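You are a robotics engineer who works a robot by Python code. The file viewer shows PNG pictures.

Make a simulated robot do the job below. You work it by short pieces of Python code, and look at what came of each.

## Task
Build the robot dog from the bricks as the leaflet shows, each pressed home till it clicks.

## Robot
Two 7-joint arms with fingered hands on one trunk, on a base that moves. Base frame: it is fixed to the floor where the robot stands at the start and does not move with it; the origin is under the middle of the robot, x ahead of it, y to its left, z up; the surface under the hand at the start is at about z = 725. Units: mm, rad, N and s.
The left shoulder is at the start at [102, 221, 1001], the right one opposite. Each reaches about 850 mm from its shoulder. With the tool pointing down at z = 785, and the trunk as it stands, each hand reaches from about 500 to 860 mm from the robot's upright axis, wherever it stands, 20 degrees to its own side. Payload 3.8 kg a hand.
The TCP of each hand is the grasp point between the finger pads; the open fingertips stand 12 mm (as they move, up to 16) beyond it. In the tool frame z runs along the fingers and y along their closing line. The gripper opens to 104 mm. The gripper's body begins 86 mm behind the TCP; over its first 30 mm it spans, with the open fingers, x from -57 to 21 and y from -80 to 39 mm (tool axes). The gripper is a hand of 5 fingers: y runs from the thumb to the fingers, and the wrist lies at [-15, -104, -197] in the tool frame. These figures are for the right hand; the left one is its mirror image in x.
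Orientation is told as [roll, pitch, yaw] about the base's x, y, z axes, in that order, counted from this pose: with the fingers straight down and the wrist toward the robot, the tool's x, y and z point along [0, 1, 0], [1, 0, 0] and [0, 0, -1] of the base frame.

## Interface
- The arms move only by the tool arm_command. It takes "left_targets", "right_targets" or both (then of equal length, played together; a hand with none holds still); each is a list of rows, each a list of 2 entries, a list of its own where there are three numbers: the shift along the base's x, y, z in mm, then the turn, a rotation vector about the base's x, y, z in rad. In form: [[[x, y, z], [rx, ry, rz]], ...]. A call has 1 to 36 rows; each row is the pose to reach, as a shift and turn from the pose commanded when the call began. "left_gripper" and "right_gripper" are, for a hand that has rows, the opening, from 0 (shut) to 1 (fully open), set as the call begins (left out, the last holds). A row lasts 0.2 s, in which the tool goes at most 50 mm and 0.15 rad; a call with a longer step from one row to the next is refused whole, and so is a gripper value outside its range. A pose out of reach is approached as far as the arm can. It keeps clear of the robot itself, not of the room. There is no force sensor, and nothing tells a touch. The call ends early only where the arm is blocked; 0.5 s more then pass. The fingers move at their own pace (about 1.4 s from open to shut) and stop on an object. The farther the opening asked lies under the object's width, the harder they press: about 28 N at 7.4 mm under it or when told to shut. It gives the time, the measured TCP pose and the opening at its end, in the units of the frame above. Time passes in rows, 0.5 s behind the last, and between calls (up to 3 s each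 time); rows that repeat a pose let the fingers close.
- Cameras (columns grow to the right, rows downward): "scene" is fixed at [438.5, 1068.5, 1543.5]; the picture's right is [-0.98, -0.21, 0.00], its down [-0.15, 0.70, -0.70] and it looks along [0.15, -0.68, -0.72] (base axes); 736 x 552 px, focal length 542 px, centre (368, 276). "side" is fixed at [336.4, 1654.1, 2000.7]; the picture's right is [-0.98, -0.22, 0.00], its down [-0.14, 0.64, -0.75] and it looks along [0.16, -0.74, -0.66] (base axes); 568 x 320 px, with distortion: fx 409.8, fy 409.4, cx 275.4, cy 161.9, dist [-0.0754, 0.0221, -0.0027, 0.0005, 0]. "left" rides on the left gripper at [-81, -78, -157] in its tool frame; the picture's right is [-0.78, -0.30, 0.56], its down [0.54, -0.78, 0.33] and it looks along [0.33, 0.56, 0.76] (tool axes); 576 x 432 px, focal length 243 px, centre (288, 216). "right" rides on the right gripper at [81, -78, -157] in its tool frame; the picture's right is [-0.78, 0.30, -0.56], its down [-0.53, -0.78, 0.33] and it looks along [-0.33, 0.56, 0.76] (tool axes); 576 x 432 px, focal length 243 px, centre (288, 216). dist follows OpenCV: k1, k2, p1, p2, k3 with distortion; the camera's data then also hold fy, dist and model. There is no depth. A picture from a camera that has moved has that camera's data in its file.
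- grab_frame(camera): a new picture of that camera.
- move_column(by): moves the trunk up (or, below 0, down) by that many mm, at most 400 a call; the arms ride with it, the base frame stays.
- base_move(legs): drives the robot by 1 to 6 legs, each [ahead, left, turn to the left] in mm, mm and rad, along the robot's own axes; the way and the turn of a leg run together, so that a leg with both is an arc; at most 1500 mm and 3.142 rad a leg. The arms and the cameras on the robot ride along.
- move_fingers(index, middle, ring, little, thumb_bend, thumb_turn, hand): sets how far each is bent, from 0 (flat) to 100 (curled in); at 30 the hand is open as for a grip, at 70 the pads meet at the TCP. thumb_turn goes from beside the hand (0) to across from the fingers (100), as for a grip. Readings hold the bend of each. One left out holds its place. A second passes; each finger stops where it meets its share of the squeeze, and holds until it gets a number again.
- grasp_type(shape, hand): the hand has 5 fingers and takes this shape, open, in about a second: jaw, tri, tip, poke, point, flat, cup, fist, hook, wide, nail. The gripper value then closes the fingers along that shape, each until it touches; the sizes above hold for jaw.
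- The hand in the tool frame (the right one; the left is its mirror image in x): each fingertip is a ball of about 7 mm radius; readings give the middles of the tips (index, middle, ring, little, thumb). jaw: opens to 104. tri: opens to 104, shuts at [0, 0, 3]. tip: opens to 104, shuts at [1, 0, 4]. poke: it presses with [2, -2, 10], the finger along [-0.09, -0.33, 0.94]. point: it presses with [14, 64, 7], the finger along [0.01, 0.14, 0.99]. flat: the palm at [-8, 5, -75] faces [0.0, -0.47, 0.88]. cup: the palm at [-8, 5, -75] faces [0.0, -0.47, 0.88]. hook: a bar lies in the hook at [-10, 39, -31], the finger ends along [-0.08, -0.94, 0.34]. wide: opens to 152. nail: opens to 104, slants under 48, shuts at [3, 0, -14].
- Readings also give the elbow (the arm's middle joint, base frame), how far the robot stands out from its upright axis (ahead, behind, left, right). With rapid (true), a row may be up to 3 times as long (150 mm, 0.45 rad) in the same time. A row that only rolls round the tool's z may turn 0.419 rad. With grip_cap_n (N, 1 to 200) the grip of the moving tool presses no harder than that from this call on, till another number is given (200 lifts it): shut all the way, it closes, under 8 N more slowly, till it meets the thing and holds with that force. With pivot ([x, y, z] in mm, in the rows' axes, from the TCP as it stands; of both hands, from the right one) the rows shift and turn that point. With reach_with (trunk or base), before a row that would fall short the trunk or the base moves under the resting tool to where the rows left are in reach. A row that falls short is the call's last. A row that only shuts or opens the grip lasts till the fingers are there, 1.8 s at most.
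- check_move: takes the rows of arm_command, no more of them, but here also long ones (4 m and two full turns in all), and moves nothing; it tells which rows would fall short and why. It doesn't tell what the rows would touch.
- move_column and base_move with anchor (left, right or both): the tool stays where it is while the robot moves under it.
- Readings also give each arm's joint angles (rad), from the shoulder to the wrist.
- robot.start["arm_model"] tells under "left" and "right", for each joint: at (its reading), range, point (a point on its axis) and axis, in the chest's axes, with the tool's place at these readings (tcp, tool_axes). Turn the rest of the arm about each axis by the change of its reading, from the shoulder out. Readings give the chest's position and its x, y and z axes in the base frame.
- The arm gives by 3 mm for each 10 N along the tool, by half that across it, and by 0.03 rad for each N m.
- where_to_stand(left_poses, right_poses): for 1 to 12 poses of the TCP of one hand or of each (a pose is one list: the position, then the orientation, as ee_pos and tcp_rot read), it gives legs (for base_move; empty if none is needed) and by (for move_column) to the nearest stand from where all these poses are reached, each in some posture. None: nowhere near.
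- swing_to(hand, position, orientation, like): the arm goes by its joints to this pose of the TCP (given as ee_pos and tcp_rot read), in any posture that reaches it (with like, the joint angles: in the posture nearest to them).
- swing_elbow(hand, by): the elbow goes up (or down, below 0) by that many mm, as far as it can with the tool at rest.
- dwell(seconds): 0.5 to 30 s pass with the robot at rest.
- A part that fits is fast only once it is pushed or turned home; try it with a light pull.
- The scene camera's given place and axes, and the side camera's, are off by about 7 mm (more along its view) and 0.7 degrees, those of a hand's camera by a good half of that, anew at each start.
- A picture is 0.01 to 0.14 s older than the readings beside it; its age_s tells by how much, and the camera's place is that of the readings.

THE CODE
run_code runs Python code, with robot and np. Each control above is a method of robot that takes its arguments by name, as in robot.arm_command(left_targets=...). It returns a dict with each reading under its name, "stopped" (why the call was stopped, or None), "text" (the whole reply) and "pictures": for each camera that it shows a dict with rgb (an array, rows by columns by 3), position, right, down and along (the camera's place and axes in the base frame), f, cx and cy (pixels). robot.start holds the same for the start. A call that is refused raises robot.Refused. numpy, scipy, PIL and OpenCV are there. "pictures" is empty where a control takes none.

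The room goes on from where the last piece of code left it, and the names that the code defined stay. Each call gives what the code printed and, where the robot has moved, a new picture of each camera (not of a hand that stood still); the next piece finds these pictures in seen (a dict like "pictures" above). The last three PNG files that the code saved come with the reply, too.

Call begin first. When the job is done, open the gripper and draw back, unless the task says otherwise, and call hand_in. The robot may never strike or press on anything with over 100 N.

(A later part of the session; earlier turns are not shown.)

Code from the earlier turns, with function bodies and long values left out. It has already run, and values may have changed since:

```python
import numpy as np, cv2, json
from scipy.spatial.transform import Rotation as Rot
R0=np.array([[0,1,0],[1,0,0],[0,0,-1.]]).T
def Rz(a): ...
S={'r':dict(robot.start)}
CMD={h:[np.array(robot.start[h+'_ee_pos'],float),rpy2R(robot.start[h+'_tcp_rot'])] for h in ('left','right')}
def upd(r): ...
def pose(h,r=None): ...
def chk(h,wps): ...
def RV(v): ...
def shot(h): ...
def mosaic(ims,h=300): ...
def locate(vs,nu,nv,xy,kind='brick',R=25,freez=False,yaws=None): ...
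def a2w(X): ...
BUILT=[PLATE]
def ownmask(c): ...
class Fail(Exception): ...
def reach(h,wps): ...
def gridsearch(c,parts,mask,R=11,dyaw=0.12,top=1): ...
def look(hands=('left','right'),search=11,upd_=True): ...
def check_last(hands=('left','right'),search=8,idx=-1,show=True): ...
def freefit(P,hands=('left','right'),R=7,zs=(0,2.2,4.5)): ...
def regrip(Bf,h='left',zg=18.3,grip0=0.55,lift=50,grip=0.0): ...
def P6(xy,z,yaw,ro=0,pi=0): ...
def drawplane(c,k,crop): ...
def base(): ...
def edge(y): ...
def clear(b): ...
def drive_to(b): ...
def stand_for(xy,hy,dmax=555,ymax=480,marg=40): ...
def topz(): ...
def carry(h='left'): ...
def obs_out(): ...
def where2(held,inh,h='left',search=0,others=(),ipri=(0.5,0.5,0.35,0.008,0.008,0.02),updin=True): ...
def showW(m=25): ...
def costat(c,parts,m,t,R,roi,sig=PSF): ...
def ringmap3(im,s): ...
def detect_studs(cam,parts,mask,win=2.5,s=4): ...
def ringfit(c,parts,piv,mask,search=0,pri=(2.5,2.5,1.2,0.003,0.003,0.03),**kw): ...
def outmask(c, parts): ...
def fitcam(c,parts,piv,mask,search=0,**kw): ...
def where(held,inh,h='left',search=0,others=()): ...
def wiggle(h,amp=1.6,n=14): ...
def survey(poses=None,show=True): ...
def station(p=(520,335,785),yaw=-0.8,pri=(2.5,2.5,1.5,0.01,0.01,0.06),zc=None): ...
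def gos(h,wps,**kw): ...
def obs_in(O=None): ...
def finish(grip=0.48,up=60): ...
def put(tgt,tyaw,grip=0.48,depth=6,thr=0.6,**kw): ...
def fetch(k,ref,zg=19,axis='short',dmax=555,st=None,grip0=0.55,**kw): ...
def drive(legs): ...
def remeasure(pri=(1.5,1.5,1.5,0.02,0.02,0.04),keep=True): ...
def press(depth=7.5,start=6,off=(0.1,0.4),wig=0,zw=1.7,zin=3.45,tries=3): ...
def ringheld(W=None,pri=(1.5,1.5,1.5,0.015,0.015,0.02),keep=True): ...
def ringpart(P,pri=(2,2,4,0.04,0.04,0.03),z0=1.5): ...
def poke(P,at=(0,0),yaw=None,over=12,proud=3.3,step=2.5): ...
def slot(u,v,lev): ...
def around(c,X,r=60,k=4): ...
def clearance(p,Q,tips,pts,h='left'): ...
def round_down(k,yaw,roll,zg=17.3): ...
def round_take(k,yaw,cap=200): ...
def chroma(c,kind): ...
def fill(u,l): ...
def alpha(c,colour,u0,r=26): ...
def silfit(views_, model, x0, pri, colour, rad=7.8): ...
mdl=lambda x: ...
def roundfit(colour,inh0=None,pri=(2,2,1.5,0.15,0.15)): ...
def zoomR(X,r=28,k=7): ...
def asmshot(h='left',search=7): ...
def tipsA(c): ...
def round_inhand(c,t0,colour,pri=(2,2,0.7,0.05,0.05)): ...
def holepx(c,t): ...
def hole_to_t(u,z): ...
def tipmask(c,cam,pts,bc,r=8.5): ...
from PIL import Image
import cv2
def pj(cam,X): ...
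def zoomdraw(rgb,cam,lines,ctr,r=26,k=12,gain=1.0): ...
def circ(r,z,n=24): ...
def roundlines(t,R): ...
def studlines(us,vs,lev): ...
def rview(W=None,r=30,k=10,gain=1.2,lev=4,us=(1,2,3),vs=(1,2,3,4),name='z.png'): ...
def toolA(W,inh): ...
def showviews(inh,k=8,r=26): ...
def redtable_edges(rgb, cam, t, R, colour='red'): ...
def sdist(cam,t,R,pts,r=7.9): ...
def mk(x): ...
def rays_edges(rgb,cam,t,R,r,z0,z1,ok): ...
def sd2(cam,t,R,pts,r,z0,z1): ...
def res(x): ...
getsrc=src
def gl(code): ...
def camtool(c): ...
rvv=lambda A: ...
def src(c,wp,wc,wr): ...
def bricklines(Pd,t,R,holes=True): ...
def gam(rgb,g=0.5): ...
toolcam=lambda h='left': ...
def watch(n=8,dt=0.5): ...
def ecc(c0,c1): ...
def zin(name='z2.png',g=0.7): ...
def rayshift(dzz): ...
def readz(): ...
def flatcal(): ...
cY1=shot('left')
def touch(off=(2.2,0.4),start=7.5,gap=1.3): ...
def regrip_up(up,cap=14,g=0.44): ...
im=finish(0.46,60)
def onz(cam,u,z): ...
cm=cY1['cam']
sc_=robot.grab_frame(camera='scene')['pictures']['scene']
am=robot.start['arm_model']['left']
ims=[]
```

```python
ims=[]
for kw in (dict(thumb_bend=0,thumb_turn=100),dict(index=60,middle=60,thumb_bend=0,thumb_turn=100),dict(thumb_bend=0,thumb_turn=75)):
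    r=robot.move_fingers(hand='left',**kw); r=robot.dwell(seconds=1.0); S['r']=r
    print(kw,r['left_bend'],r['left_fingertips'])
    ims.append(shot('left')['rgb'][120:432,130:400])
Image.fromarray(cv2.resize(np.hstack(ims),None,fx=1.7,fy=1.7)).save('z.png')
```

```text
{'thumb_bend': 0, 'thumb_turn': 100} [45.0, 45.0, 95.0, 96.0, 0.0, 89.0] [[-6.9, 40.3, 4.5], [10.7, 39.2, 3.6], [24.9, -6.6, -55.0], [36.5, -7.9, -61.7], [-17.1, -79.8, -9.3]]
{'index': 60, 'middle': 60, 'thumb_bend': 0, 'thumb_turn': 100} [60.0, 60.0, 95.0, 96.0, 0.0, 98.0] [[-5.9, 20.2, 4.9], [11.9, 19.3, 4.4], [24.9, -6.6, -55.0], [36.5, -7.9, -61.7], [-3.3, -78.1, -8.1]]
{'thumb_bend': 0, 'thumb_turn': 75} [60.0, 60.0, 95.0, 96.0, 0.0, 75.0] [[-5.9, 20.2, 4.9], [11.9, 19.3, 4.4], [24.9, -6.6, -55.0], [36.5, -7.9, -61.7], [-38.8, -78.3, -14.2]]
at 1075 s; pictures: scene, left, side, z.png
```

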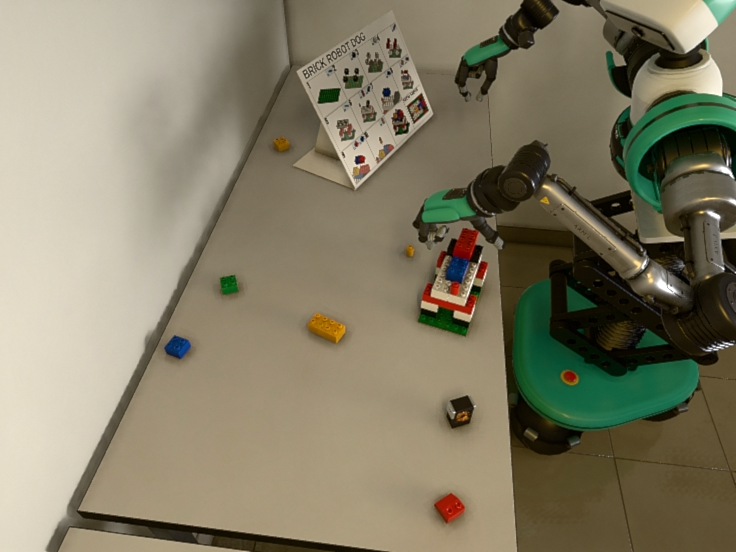

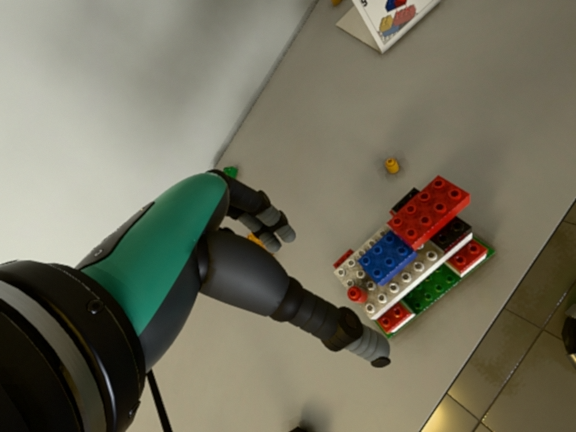

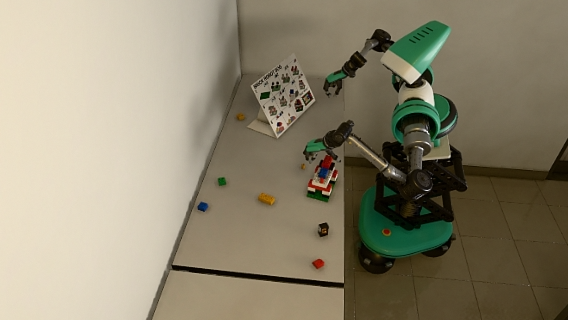

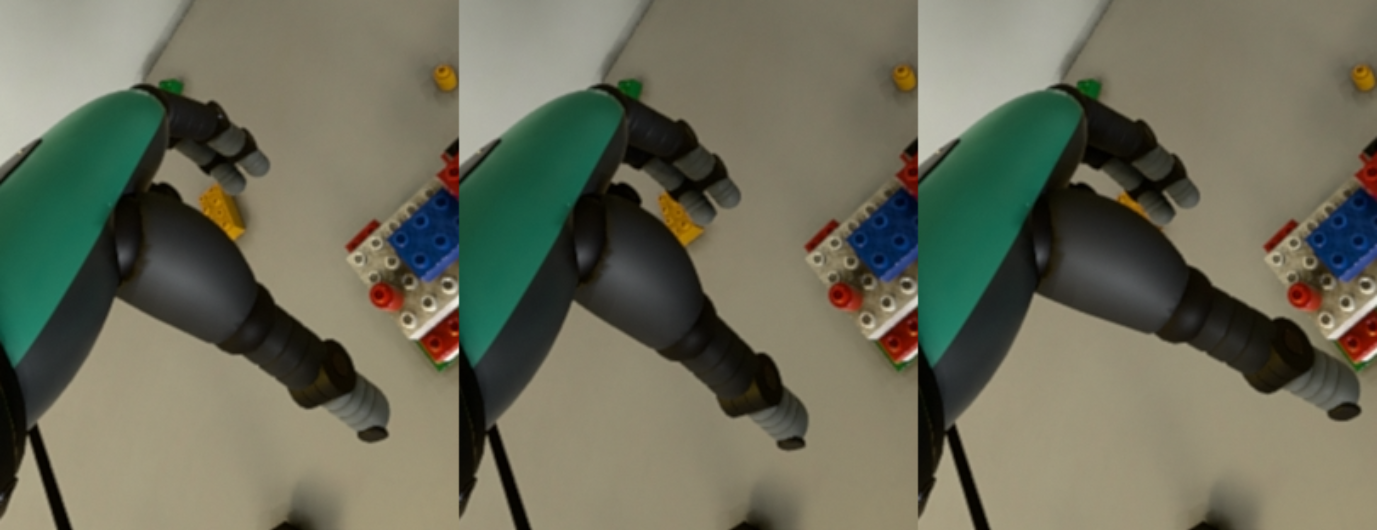

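```python
r=robot.move_fingers(hand='left',thumb_bend=0,thumb_turn=100); S['r']=r
print('side wall',onz(sc_,(540,241),0),onz(sc_,(500,238),0),'table end',onz(sc_,(450,73),724),onz(sc_,(292,65),724))
def armpts(r=None,h='left'):
    r=r or S['r']; am=robot.start['arm_model'][h]; q=np.array(r[h+'_joint angles'])-am['at']
    Cp=np.array(r['chest position']); Ca=np.array(r['chest axes']).T
    Rr=np.eye(3); tt=np.zeros(3); Pj=[]; Aj=[]
    for p_,a_,dq in zip(am['point'],am['axis'],q):
        p_=np.array(p_); a_=np.array(a_); Pj.append(Cp+Ca@(Rr@p_+tt)); Aj.append(Ca@Rr@a_)
        Rj=RV(a_*dq); tt=Rr@(p_-Rj@p_)+tt; Rr=Rr@Rj
    return Pj,Aj,Cp+Ca@(Rr@np.array(am['tcp'])+tt)
def handsph(p,Q):
    sp=[((-83,-82,-162),28,'cam'),((-45,-85,-175),15,'stalk'),((15,-75,-165),48,'flange'),((18,-30,-115),45,'palm'),((40,22,-85),20,'knuckle'),((42,25,-60),15,'little'),((-8,30,-80),18,'knuckle'),((15,-104,-197),40,'wrist')]
    return [(p+Q@np.array(c_,float),r_,n_) for c_,r_,n_ in sp]
def spheres(r=None):
    Pj,Aj,tcp=armpts(r); sp=handsph(*pose('left'))
    sp+=[(Pj[1]+(Pj[3]-Pj[1])*t_,62,'upper') for t_ in np.linspace(0,1,6)]+[(Pj[3],75,'elbow')]
    sp+=[(Pj[3]+(Pj[5]-Pj[3])*t_,48-16*t_,'fore') for t_ in np.linspace(0.2,1,9)]
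    sp+=[(Pj[5]+Aj[5]*s_,36,'wristcyl') for s_ in (-35,35)]
    return sp
_g=np.linspace(0,1,41)
cBL,cBR,cTL=np.array([693,40,730.]),np.array([558,-350,730.]),np.array([831,-6,991.])
OB={'board':np.array([cBL+(cBR-cBL)*a_+(cTL-cBL)*b_ for a_ in _g for b_ in _g]),
    'wedge':np.array([np.array([846,-106,727.])+(np.array([815,-95,985.])-[846,-106,727])*a_+b_*np.array([-100,35,0.])*(1-a_)+c_*np.array([-20,-60,0.]) for a_ in _g for b_ in _g[::4] for c_ in (0,0.5,1)])}
def clearances(sp):
    out={}
    OB['dog']=np.array([a2w(P_['t']+P_['R']@[sx*P_['nu']*8,sy*P_['nv']*8,P_['h']+4.5]) for P_ in BUILT for sx in (-1,0,1) for sy in (-1,1)])
    for k_,X_ in OB.items():
        out[k_]=min((round(np.linalg.norm(X_-c_,axis=1).min()-r_),n_) for c_,r_,n_ in sp)
    out['wall']=min((round(edge(c_[1])+640+8-c_[0]-r_),n_) for c_,r_,n_ in sp)
    return out
def status():
    Pj,Aj,tcp=armpts(); print('elbow',Pj[3].round(),'wrist',Pj[5].round(),'tcp',pose('left')[0],clearances(spheres()),np.round(S['r']['left_joint angles'],2))
status(); print(armpts()[2])
def rakeQ(psi=-1.57,th=0.15,ph=-0.04):
    Q=Rz(psi)@R0
    return RV(Q[:,1]*(-ph))@RV(Q[:,0]*(-th))@Q
Qr=rakeQ(); print(Qr@[15,-104,-197],Qr@[3,20,4.7],Qr@[-3,-78,-8])
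pr_=np.array([929,-132,738.])-Qr@[3,20,4.7]; print(pr_,pr_+Qr@[15,-104,-197],clearances(handsph(pr_,Qr)),clearances(handsph(pr_+[0,0,30],Qr)))
```

```text
side wall [  88.85 -762.05   -0.  ] [ 255.76 -745.31    0.  ] table end [ 542.34 -694.44  724.  ] [1075.07 -640.04  724.  ]
elbow [ 75. 499. 965.] wrist [ 362.  445. 1118.] tcp [453.6 391.  919.5] {'board': (453, 'knuckle'), 'wedge': (547, 'knuckle'), 'dog': (144, 'knuckle'), 'wall': (463, 'knuckle')} [-0.1   1.31  0.84  2.03  1.59 -1.41 -0.1 ]
[453.13 391.19 920.68]
[  7.71 132.28 179.7 ] [  3.08 -20.48  -1.54] [-2.91 78.32 -3.86]
[ 925.92 -111.52  739.54] [933.63  20.75 919.24] {'board': (29, 'cam'), 'wedge': (63, 'cam'), 'dog': (445, 'cam'), 'wall': (24, 'flange')} {'board': (15, 'cam'), 'wedge': (63, 'cam'), 'dog': (452, 'cam'), 'wall': (24, 'flange')}
at 1076 s; pictures: scene, left, side
```

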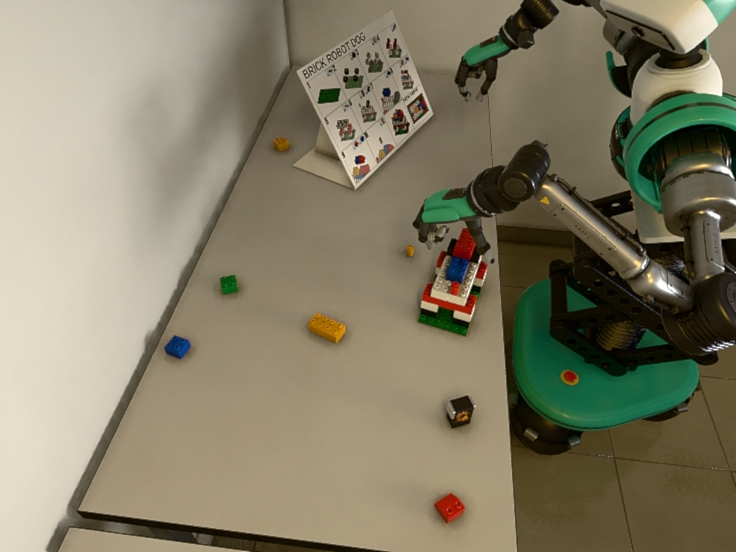

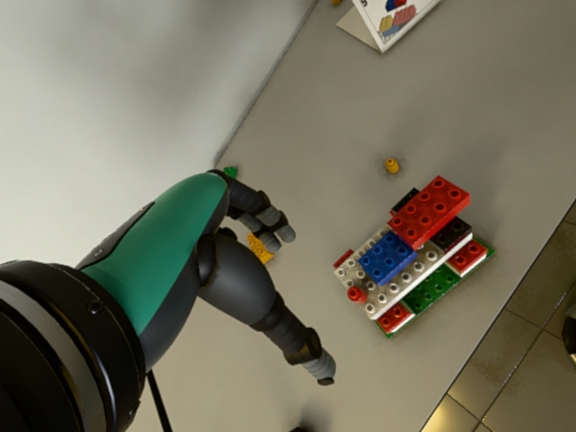

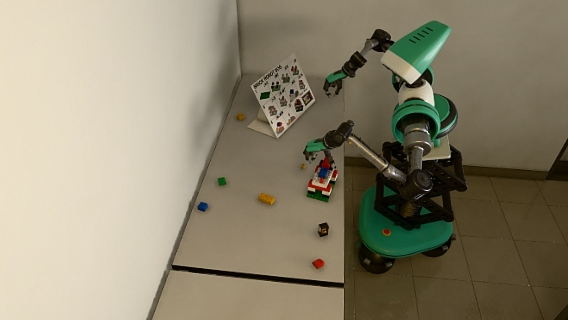

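```python
w=[([600,330,950],Rz(-0.6)@R0)]; reach('left',w); gos('left',w); status()
def adrive(leg):
    b0=base(); r=upd(robot.base_move(legs=[[float(v) for v in leg]],anchor='left')); b1=base(); Rb=Rz(b1[2]-b0[2])
    p,Q=CMD['right']; CMD['right']=[np.r_[b1[:2],0]+Rb@(p-np.r_[b0[:2],0]),Rb@Q]
    print('base',b1,'clear %.0f'%clear(b1),r['stopped'],(pose('left')[0]-CMD['left'][0]).round(1)); status()
    if r['stopped']: raise Fail(r['text'][:400])
adrive([0,140,0])
adrive([0,0,-0.4])
```

```text
elbow [ 201.  456. 1127.] wrist [ 525.  400. 1149.] tcp [601.7 331.6 951.5] {'board': (345, 'knuckle'), 'wedge': (430, 'knuckle'), 'dog': (221, 'palm'), 'wall': (315, 'knuckle')} [-0.41  2.07  0.78  1.47  2.18 -1.   -0.41]
base [-13.7  130.4   -0.01] clear 138 None [ 2.7 -3.   1.6]
elbow [ 235.  553. 1167.] wrist [ 525.  399. 1150.] tcp [603.2 327.5 952.1] {'board': (341, 'knuckle'), 'wedge': (425, 'knuckle'), 'dog': (222, 'palm'), 'wall': (314, 'knuckle')} [-0.4   2.3   0.79  1.65  2.13 -0.83 -0.05]
base [-14.1 130.   -0.4] clear 110 None [ 1.9 -3.4  1.1]
elbow [290. 554. 976.] wrist [ 525.  399. 1148.] tcp [602.4 327.1 951.6] {'board': (342, 'knuckle'), 'wedge': (425, 'knuckle'), 'dog': (169, 'elbow'), 'wall': (315, 'knuckle')} [ 0.18  1.37  0.64  1.94  1.51 -1.48  0.08]
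at 1085 s; pictures: scene, right, left, side
```

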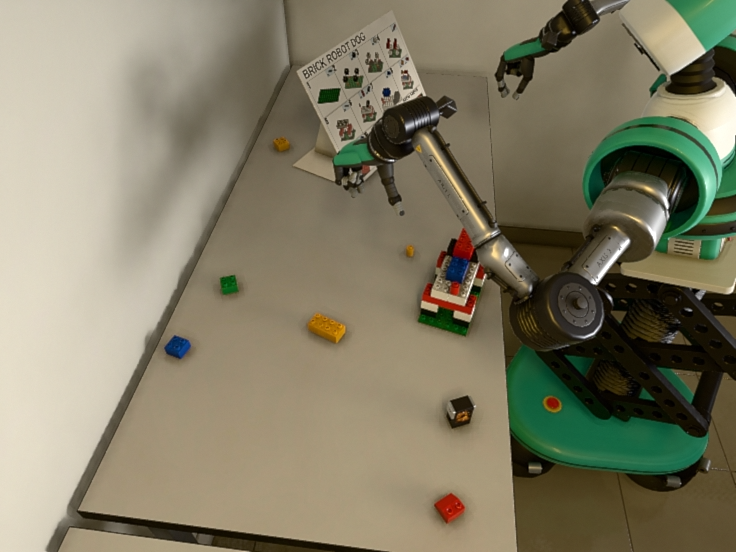

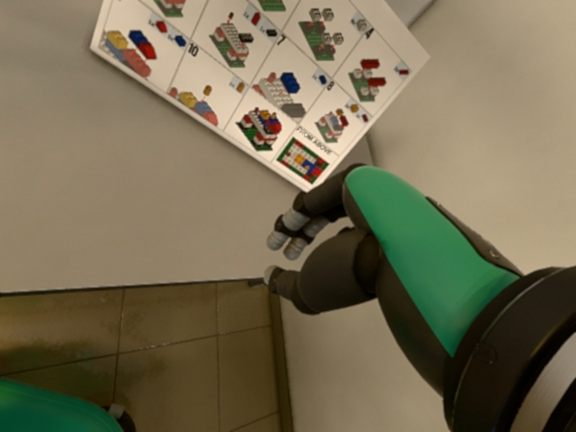

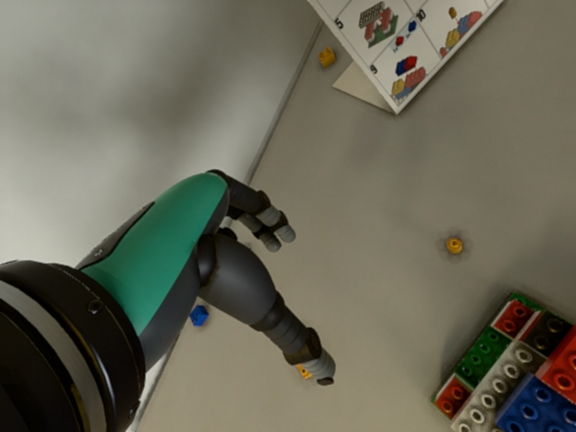

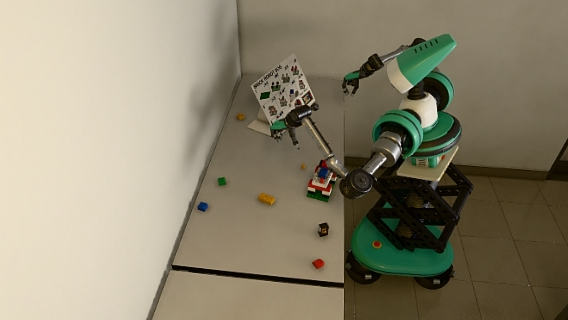

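```python
w=[([700,290,950],Rz(-1.2)@R0)]; reach('left',w); gos('left',w); status()
for i in range(3):
    if clearances(spheres())['dog'][0]<70: break
    adrive([0,0,-0.25])
```

```text
elbow [ 364.  478. 1123.] wrist [ 681.  391. 1147.] tcp [702.6 288.6 949.2] {'board': (269, 'knuckle'), 'wedge': (354, 'knuckle'), 'dog': (207, 'upper'), 'wall': (215, 'knuckle')} [-0.38  2.06  0.64  1.2   2.47 -1.2  -0.95]
base [-13.4  127.4   -0.65] clear 112 None [ 0.6  1.  -0.5]
elbow [ 389.  467. 1007.] wrist [ 678.  394. 1148.] tcp [701.4 290.6 949.3] {'board': (272, 'knuckle'), 'wedge': (356, 'knuckle'), 'dog': (113, 'elbow'), 'wall': (216, 'knuckle')} [ 0.18  1.48  0.63  1.35  1.82 -1.57 -0.74]
base [-13.7 126.5  -0.9] clear 130 None [ 2.3 -0.9  0.2]
elbow [433. 369. 929.] wrist [ 679.  392. 1147.] tcp [703.1 288.7 950. ] {'board': (269, 'knuckle'), 'wedge': (353, 'knuckle'), 'dog': (17, 'elbow'), 'wall': (215, 'knuckle')} [ 0.14  1.16  1.26  1.37  1.34 -2.01 -0.82]
at 1092 s; pictures: scene, right, left, side
```

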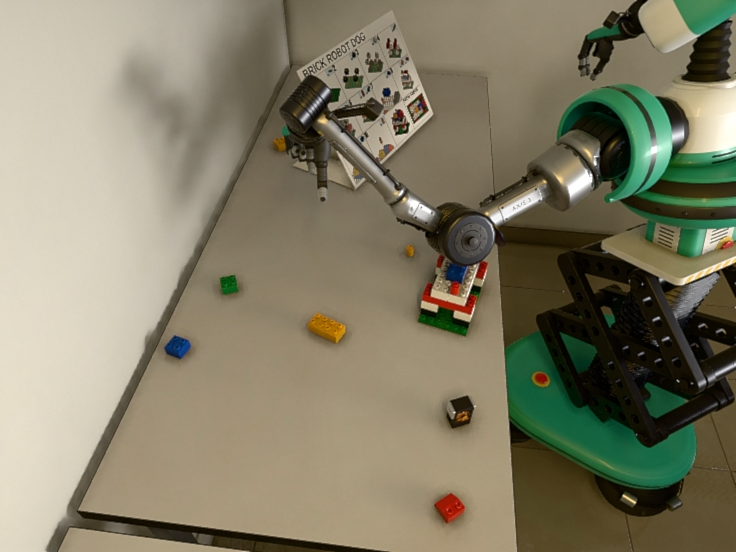

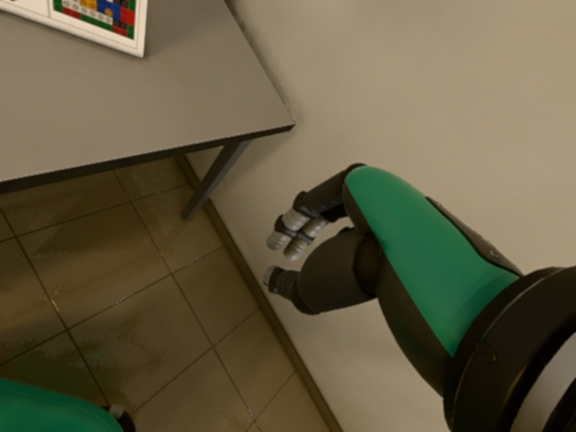

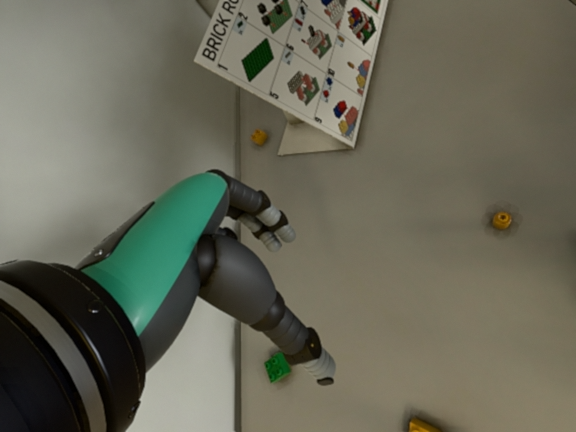

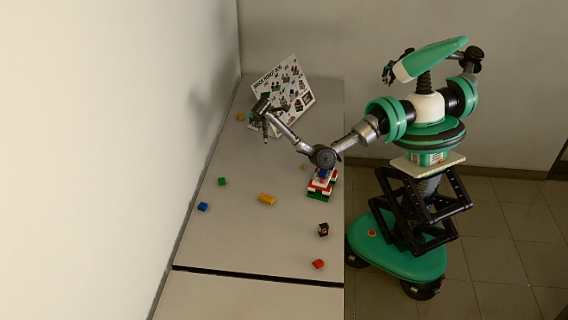

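```python
r=upd(robot.swing_elbow(hand='left',by=130)); print(r['stopped']); status()
r=upd(robot.dwell(seconds=1.5)); status()
```

```text
None
elbow [ 379.  436. 1016.] wrist [ 678.  392. 1148.] tcp [702.2 289.3 950.2] {'board': (270, 'knuckle'), 'wedge': (354, 'knuckle'), 'dog': (115, 'elbow'), 'wall': (216, 'knuckle')} [-1.13  1.16  1.89  1.37  1.93 -1.58 -0.84]
elbow [ 379.  436. 1017.] wrist [ 678.  391. 1148.] tcp [703.  288.6 949.6] {'board': (269, 'knuckle'), 'wedge': (353, 'knuckle'), 'dog': (116, 'elbow'), 'wall': (215, 'knuckle')} [-1.12  1.16  1.89  1.37  1.92 -1.59 -0.84]
at 1095 s; pictures: scene, side
```

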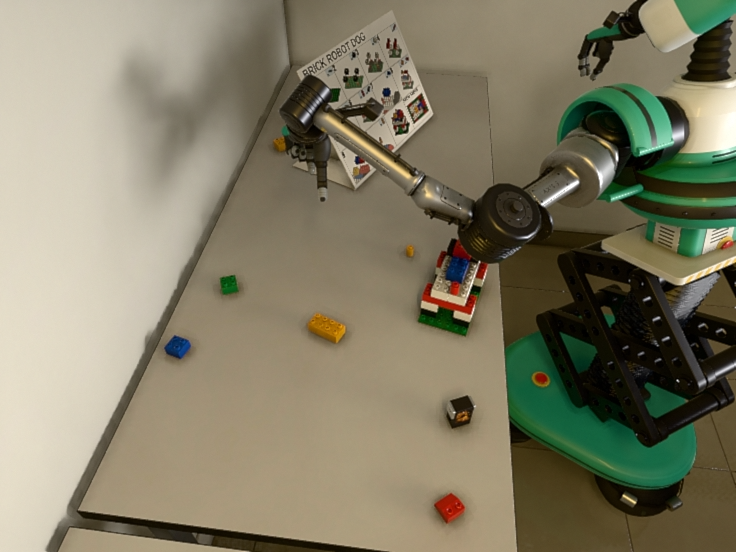

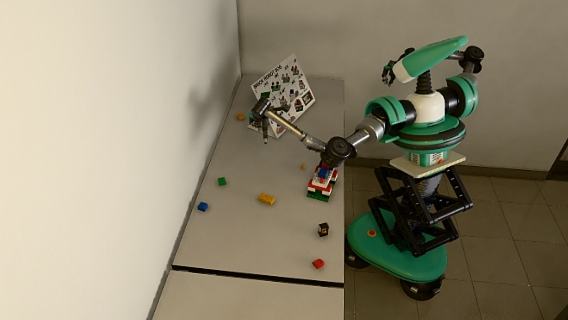

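```python
def creep(p,Q,step=35,zmin=None,minc=dict(dog=45,board=12,wedge=15,wall=8),v=True):
    p0,Q0=CMD['left']; p=np.array(p,float); rv_=Rot.from_matrix(Q@Q0.T).as_rotvec()
    n=int(max(1,np.ceil(np.linalg.norm(p-p0)/step),np.ceil(np.linalg.norm(rv_)/0.12)))
    reach('left',[(p,Q)])
    for i in range(1,n+1):
        gos('left',[(p0+(p-p0)*i/n,RV(rv_*i/n)@Q0)])
        if zmin and armpts()[0][3][2]<zmin-12:
            upd(robot.swing_elbow(hand='left',by=float(zmin+10-armpts()[0][3][2])))
        if v: status()
        cl_=clearances(spheres())
        if any(cl_[k_][0]<minc[k_] for k_ in minc): raise Fail('tight %s'%cl_)
creep([780,190,920],Rz(-1.35)@R0,step=30,zmin=1000)
```

```text
elbow [ 398.  422. 1013.] wrist [ 696.  371. 1143.] tcp [718.5 268.1 944. ] {'board': (244, 'knuckle'), 'wedge': (329, 'knuckle'), 'dog': (107, 'elbow'), 'wall': (202, 'knuckle')} [-1.01  1.24  1.79  1.32  1.87 -1.59 -0.85]
elbow [ 416.  408. 1010.] wrist [ 714.  353. 1137.] tcp [732.9 248.2 938.7] {'board': (221, 'knuckle'), 'wedge': (306, 'knuckle'), 'dog': (103, 'elbow'), 'wall': (189, 'knuckle')} [-1.    1.3   1.78  1.26  1.88 -1.59 -0.87]
elbow [ 432.  392. 1010.] wrist [ 734.  336. 1130.] tcp [749.  229.9 932.1] {'board': (198, 'knuckle'), 'wedge': (284, 'knuckle'), 'dog': (99, 'upper'), 'wall': (175, 'knuckle')} [-1.    1.38  1.78  1.18  1.88 -1.58 -0.91]
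elbow [ 447.  376. 1015.] wrist [ 752.  317. 1125.] tcp [763.5 209.5 926.8] {'board': (174, 'knuckle'), 'wedge': (261, 'knuckle'), 'dog': (98, 'elbow'), 'wall': (162, 'knuckle')} [-1.    1.46  1.74  1.11  1.89 -1.56 -0.93]
elbow [ 463.  353. 1020.] wrist [ 772.  296. 1118.] tcp [780.7 189.9 919.7] {'board': (150, 'knuckle'), 'wedge': (238, 'knuckle'), 'dog': (99, 'elbow'), 'wall': (147, 'knuckle')} [-1.    1.55  1.71  1.    1.91 -1.55 -0.99]
at 1099 s; pictures: scene, left, side
```

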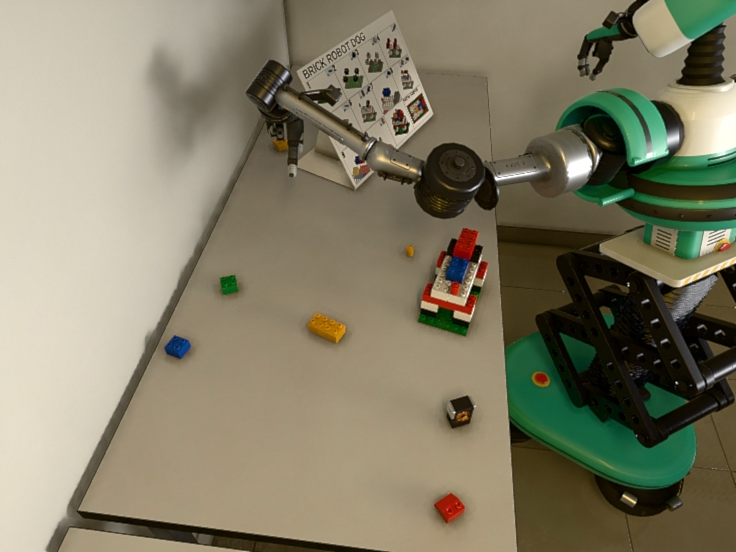

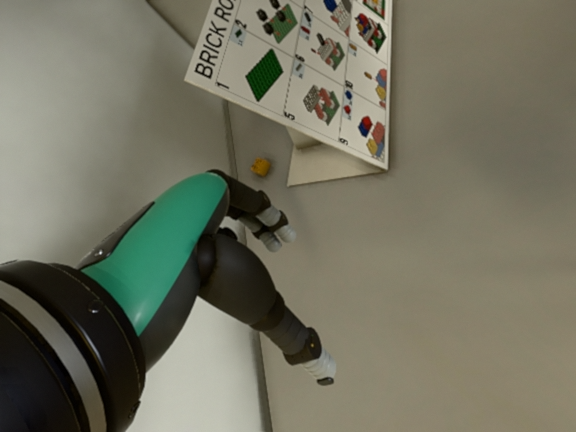

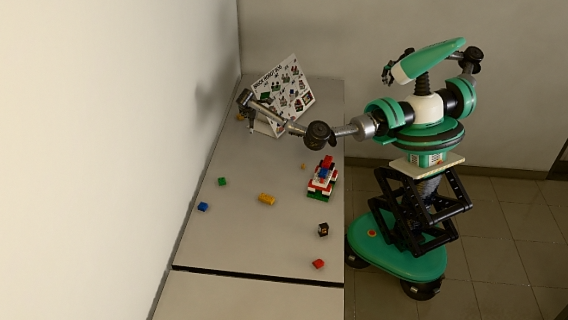

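```python
def wleg(dx,dy,dth=0):
    v=Rz(-base()[2])[:2,:2]@np.array([dx,dy],float); return [v[0],v[1],dth]
drive([wleg(80,-10)]); status()
for i in range(2):
    adrive([0,0,-0.125])
    if armpts()[0][3][2]<975: upd(robot.swing_elbow(hand='left',by=float(1000-armpts()[0][3][2]))); status()
```

```text
base [ 68.5 118.   -0.9] clear 49 None
elbow [ 544.  344. 1020.] wrist [ 853.  287. 1117.] tcp [862.2 181.  919.3] {'board': (141, 'knuckle'), 'wedge': (232, 'knuckle'), 'dog': (101, 'upper'), 'wall': (66, 'knuckle')} [-1.    1.54  1.71  1.    1.91 -1.55 -0.99]
base [ 64.3  118.4   -1.03] clear 68 None [-1.6  1.8  0.3]
elbow [ 543.  323. 1008.] wrist [ 851.  288. 1119.] tcp [860.6 182.8 919.6] {'board': (142, 'knuckle'), 'wedge': (233, 'knuckle'), 'dog': (97, 'upper'), 'wall': (68, 'knuckle')} [-0.92  1.39  1.74  1.    1.82 -1.63 -1.02]
base [ 66.5  116.9   -1.14] clear 82 None [-1.8  4.7  0.5]
elbow [543. 291. 995.] wrist [ 849.  291. 1118.] tcp [860.4 185.7 919.8] {'board': (145, 'knuckle'), 'wedge': (236, 'knuckle'), 'dog': (92, 'upper'), 'wall': (68, 'knuckle')} [-0.86  1.26  1.84  0.94  1.68 -1.73 -1.07]
at 1104 s; pictures: scene, right, left, side
```

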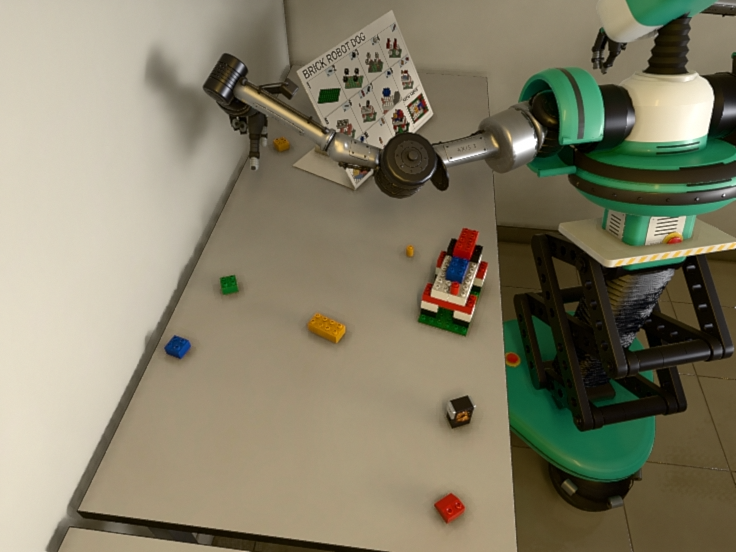

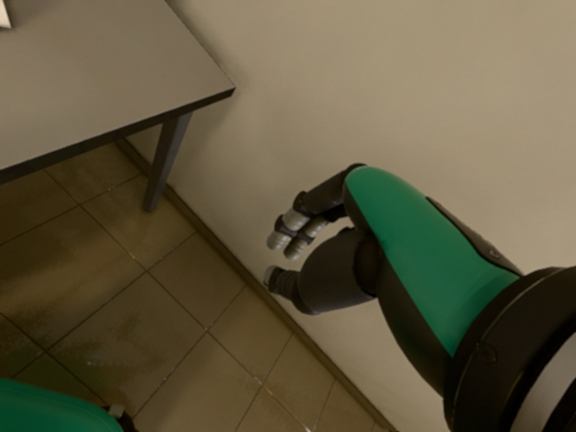

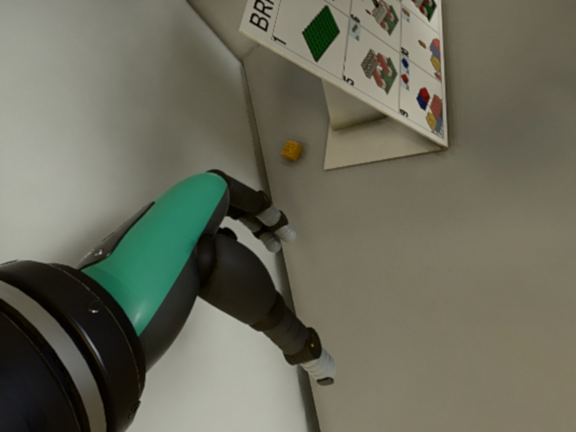

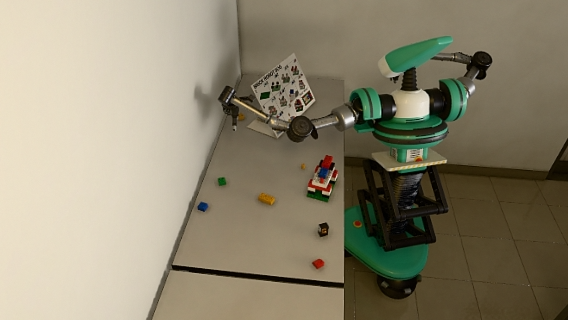

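```python
cY2=shot('left')
sc2=robot.grab_frame(camera='scene')['pictures']['scene']; sd2_=robot.grab_frame(camera='side')['pictures']['side']
Image.fromarray(np.hstack([cv2.resize(gam(sc2['rgb'][170:450,470:700],0.7),None,fx=3,fy=3,interpolation=cv2.INTER_CUBIC),cv2.resize(gam(sd2_['rgb'][130:270,330:460],0.7),None,fx=6,fy=6,interpolation=cv2.INTER_CUBIC)])).save('s.png')
Image.fromarray(cv2.resize(gam(cY2['rgb'][0:200,200:460],0.8),None,fx=5,fy=5,interpolation=cv2.INTER_CUBIC)).save('l.png')
x,sd,m,e=locate([ownmask(cY2),ownmask(cY1)],2,2,np.array([929,-102.]),'brick',R=12)
print(x,sd,e); Image.fromarray(mosaic([m],400)).save('z.png')
```

```text
[ 931.22 -102.41    0.8   724.    743.2 ] [0.31 0.34 0.02 0.   0.  ] [2.9, 2.7]
at 1104 s; pictures: s.png, l.png, z.png
```

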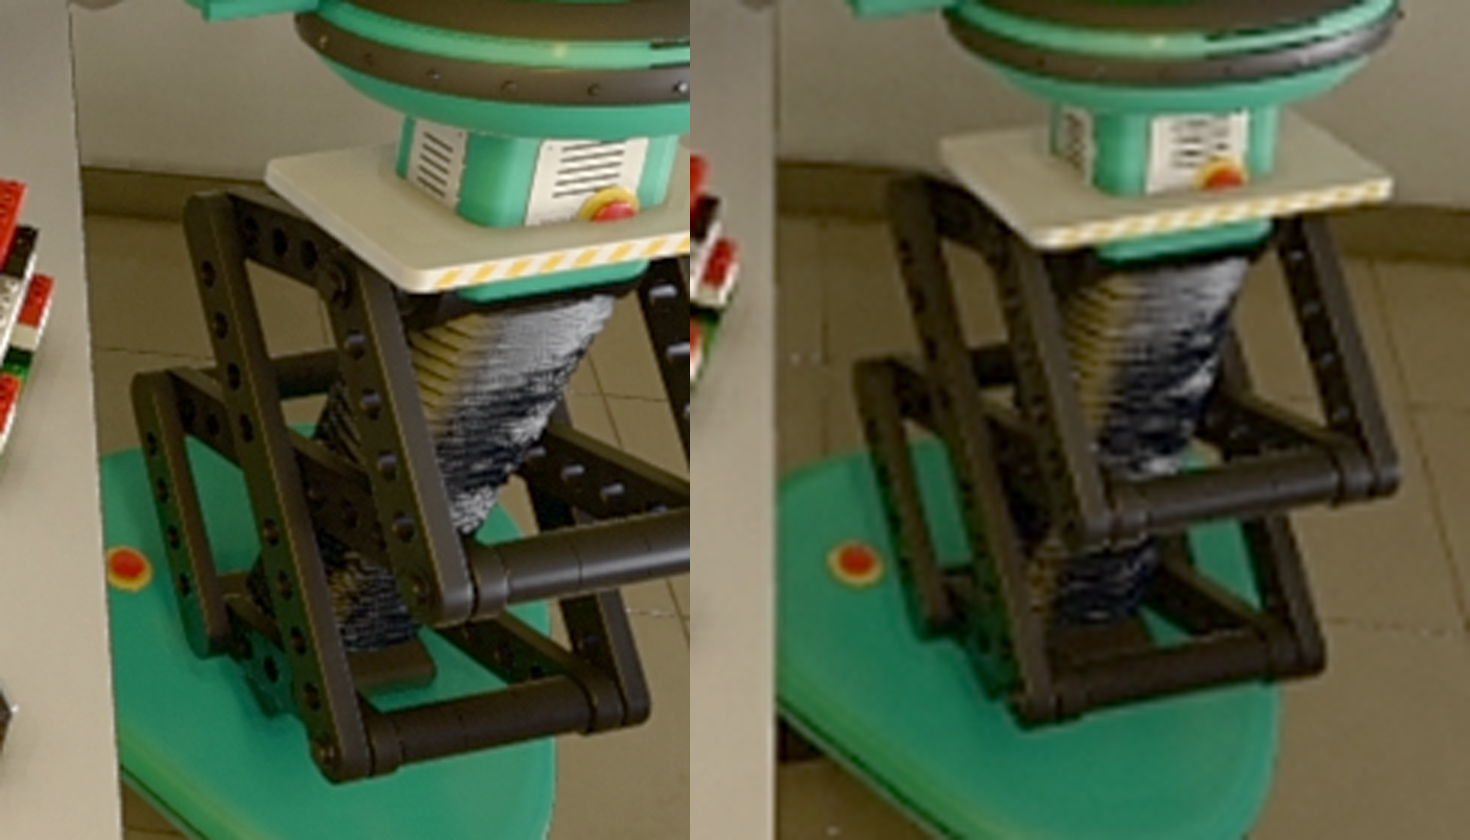

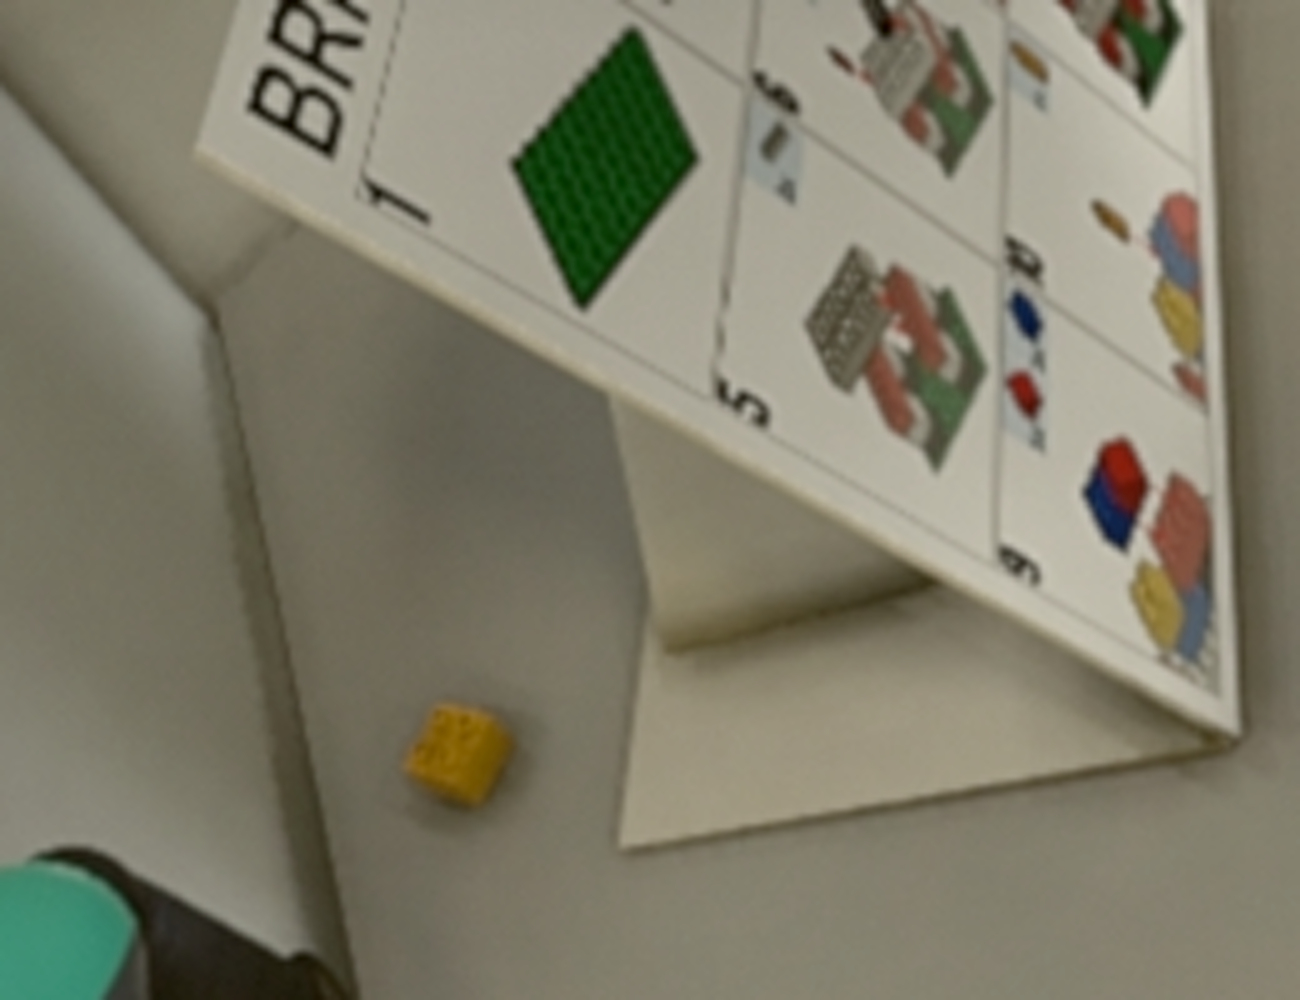

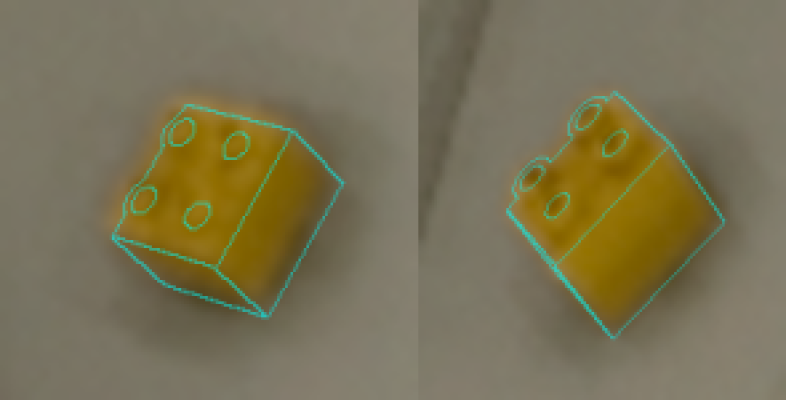

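```python
def ray(cam,u):
    d_=cam['along']+cam['right']*(u[0]-cam['cx'])/cam['f']+cam['down']*(u[1]-cam['cy'])/cam['f']; return np.array(cam['position']),d_/np.linalg.norm(d_)
def tri_(rs):
    A_=sum(np.eye(3)-np.outer(d_,d_) for p_,d_ in rs); b_=sum((np.eye(3)-np.outer(d_,d_))@p_ for p_,d_ in rs); X_=np.linalg.solve(A_,b_)
    return X_,[round(np.linalg.norm(np.cross(X_-p_,d_)),1) for p_,d_ in rs]
print('corner px of model',pj(cY2['cam'],cTL),'seen',(238.7,29.7))
for u in [(243.3,63),(258,133),(270.6,196)]:
    X_=onz(cY2['cam'],u,724); print(X_,X_[0]-edge(X_[1]))
print(onz(cY2['cam'],(323.5,169.5),726),onz(cY2['cam'],(332.5,130),727))
adrive(wleg(50,0))
if armpts()[0][3][2]<975: upd(robot.swing_elbow(hand='left',by=float(1000-armpts()[0][3][2]))); status()
```

```text
corner px of model [[244.84  28.66]] seen (238.7, 29.7)
[1055.26 -562.75  724.  ] 653.4886112440881
[1022.19 -228.2   724.  ] 646.6736188822506
[1004.3   -31.98  724.  ] 644.1897945526516
[878.37 -31.84 726.  ] [ 841.99 -108.14  727.  ]
base [115.1  121.5   -1.15] clear 34 None [-1.5  4.5  0.4]
elbow [557. 327. 968.] wrist [ 848.  290. 1117.] tcp [860.7 185.5 919.7] {'board': (145, 'knuckle'), 'wedge': (236, 'knuckle'), 'dog': (80, 'upper'), 'wall': (68, 'knuckle')} [-0.81  1.07  1.8   1.28  1.73 -1.73 -0.93]
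elbow [546. 345. 999.] wrist [ 849.  292. 1116.] tcp [858.4 186.2 918.1] {'board': (145, 'knuckle'), 'wedge': (236, 'knuckle'), 'dog': (98, 'upper'), 'wall': (70, 'knuckle')} [-1.06  1.03  1.83  1.29  1.9  -1.6  -0.96]
at 1106 s; pictures: scene, right, side
```

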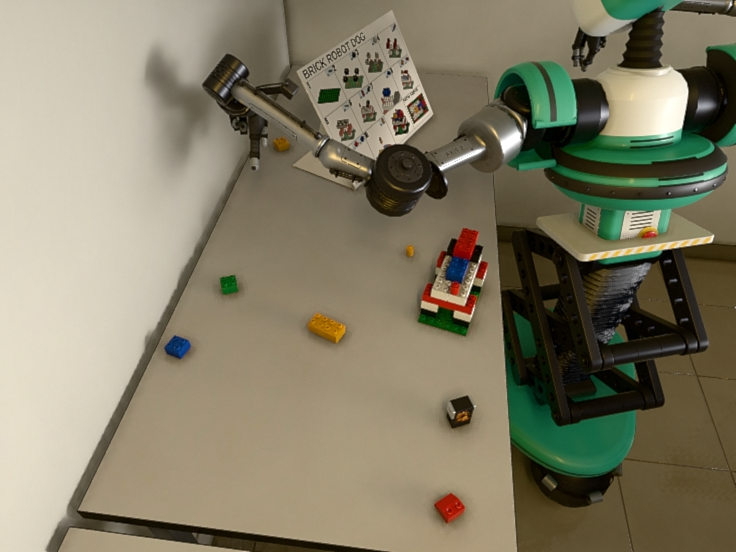

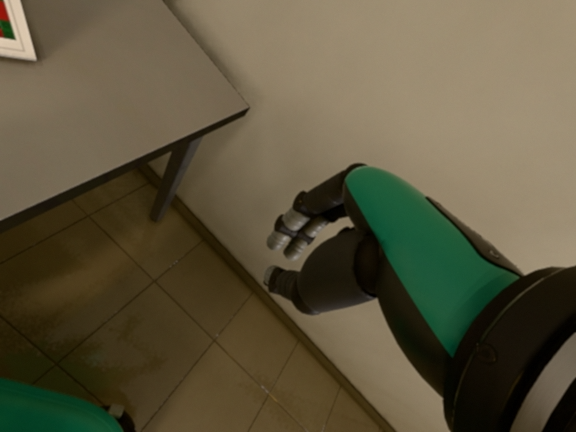

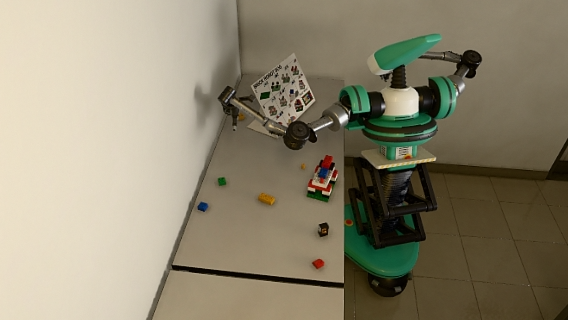

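```python
cBL,cBR,cTL=np.array([700,36,730.]),np.array([564,-354,730.]),np.array([839,-7,992.])
OB['board']=np.array([cBL+(cBR-cBL)*a_+(cTL-cBL)*b_ for a_ in _g for b_ in _g])
FT=np.array([3,19.8,4.7])
def rk(F,th=0.3,psi=-1.57,ph=-0.04):
    Q=rakeQ(psi,th,ph); return np.array(F,float)-Q@FT,Q
for F,th in [((931,-135,763),0.3),((931,-135,738),0.15),((931,-100,763),0.3)]:
    p_,Q_=rk(F,th); print(clearances(handsph(p_,Q_)),chk('left',[(p_,Q_)])[:200])
creep(*rk((890,70,790)),step=35,zmin=980)
```

```text
{'board': (21, 'cam'), 'wedge': (68, 'knuckle'), 'dog': (439, 'cam'), 'wall': (20, 'flange')} every row is in reach
left fingertips at the last pose, as now bent (base frame): [[920.0, -131.0, 763.0], [937.0, -131.0, 764.0], [948.0, -88.0, 813.0], [959.0, -84.0, 820.0], [924.0, -33.0, 745.0]]
{'board': (25, 'cam'), 'wedge': (61, 'cam'), 'dog': (449, 'cam'), 'wall': (22, 'flange')} every row is in reach
left fingertips at the last pose, as now bent (base frame): [[920.0, -131.0, 738.0], [937.0, -131.0, 739.0], [948.0, -95.0, 794.0], [959.0, -93.0, 801.0], [923.0, -32.0, 735.0]]
{'board': (35, 'cam'), 'wedge': (68, 'knuckle'), 'dog': (420, 'cam'), 'wall': (17, 'flange')} every row is in reach
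left fingertips at the last pose, as now bent (base frame): [[920.0, -96.0, 763.0], [937.0, -96.0, 764.0], [948.0, -53.0, 813.0], [959.0, -49.0, 820.0], [924.0, 2.0, 745.0]]
elbow [549. 338. 978.] wrist [ 856.  286. 1085.] tcp [862.7 168.7 894.1] {'board': (131, 'knuckle'), 'wedge': (223, 'knuckle'), 'dog': (88, 'upper'), 'wall': (68, 'knuckle')} [-0.89  1.03  1.69  1.29  1.87 -1.58 -1.01]
elbow [549. 339. 984.] wrist [ 865.  275. 1051.] tcp [869.2 147.6 866.6] {'board': (117, 'knuckle'), 'wedge': (208, 'knuckle'), 'dog': (94, 'upper'), 'wall': (65, 'knuckle')} [-0.91  1.03  1.56  1.28  1.99 -1.45 -1.11]
elbow [556. 333. 983.] wrist [ 877.  266. 1016.] tcp [875.2 127.7 841.1] {'board': (107, 'knuckle'), 'wedge': (195, 'knuckle'), 'dog': (95, 'upper'), 'wall': (60, 'palm')} [-0.92  1.06  1.45  1.23  2.11 -1.36 -1.22]
elbow [561. 325. 973.] wrist [883. 259. 982.] tcp [881.7 110.5 814.6] {'board': (103, 'knuckle'), 'wedge': (185, 'knuckle'), 'dog': (90, 'upper'), 'wall': (53, 'flange')} [-0.83  1.08  1.31  1.18  2.17 -1.33 -1.34]
elbow [572. 313. 970.] wrist [895. 252. 948.] tcp [887.1  93.1 789.6] {'board': (102, 'knuckle'), 'wedge': (175, 'knuckle'), 'dog': (91, 'upper'), 'wall': (44, 'flange')} [-0.79  1.13  1.17  1.09  2.31 -1.29 -1.48]
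at 1112 s; pictures: scene, left, side
```

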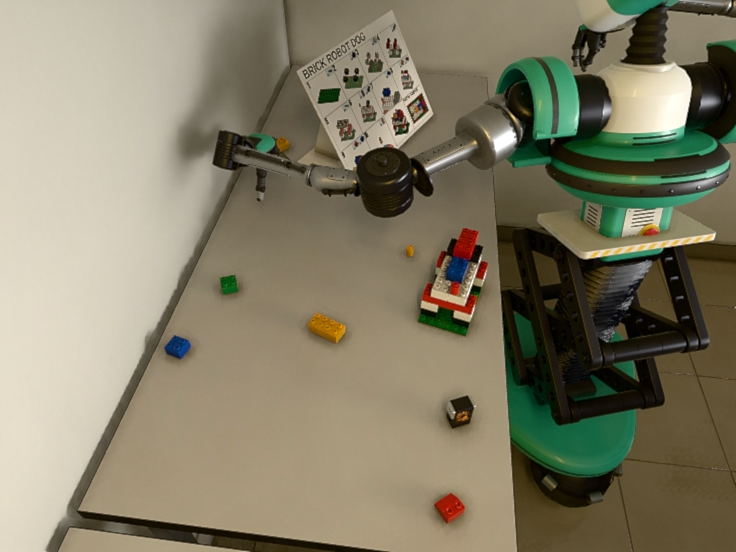

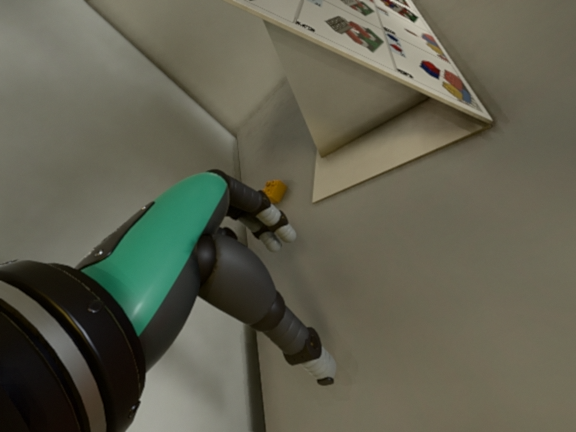

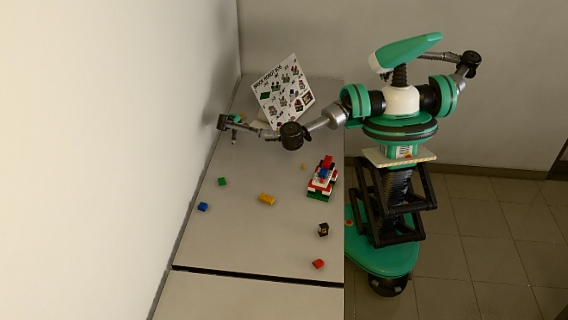

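```python
creep(*rk((924,-55,770)),step=30,zmin=950)
cY3=ownmask(shot('left'))
x,sd,m,e=locate([cY3],2,2,np.array([931,-102.4]),'brick',R=6,yaws=[0.8])
print(x,sd,e); Image.fromarray(mosaic([m],400)).save('z.png')
sc2=robot.grab_frame(camera='scene')['pictures']['scene']
Image.fromarray(cv2.resize(gam(sc2['rgb'][40:230,200:420],0.8),None,fx=5,fy=5,interpolation=cv2.INTER_CUBIC)).save('s.png')
```

```text
elbow [583. 300. 972.] wrist [903. 227. 943.] tcp [895.6  67.3 785.2] {'board': (94, 'knuckle'), 'wedge': (154, 'knuckle'), 'dog': (96, 'upper'), 'wall': (38, 'flange')} [-0.74  1.19  1.09  1.07  2.33 -1.25 -1.47]
elbow [594. 286. 976.] wrist [910. 201. 939.] tcp [902.1  42.6 781.8] {'board': (91, 'knuckle'), 'wedge': (133, 'knuckle'), 'dog': (102, 'upper'), 'wall': (34, 'flange')} [-0.69  1.25  0.99  1.03  2.37 -1.2  -1.47]
elbow [605. 271. 985.] wrist [916. 174. 934.] tcp [908.   15.9 776. ] {'board': (94, 'knuckle'), 'wedge': (112, 'knuckle'), 'dog': (112, 'upper'), 'wall': (30, 'flange')} [-0.67  1.33  0.89  1.01  2.45 -1.14 -1.49]
elbow [617. 251. 995.] wrist [923. 149. 929.] tcp [915.2 -10.3 771.1] {'board': (86, 'cam'), 'wedge': (94, 'knuckle'), 'dog': (121, 'upper'), 'wall': (24, 'flange')} [-0.62  1.42  0.73  0.95  2.57 -1.09 -1.53]
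elbow [ 628.  228. 1010.] wrist [929. 123. 926.] tcp [920.2 -35.9 767.4] {'board': (64, 'cam'), 'wedge': (80, 'knuckle'), 'dog': (132, 'upper'), 'wall': (21, 'flange')} [-0.6   1.53  0.56  0.91  2.76 -1.04 -1.59]
[ 932.75 -105.55    0.75  724.    743.2 ] [0.25 0.34 0.02 0.   0.  ] [3.0]
at 1116 s; pictures: scene, left, side, z.png, s.png
```

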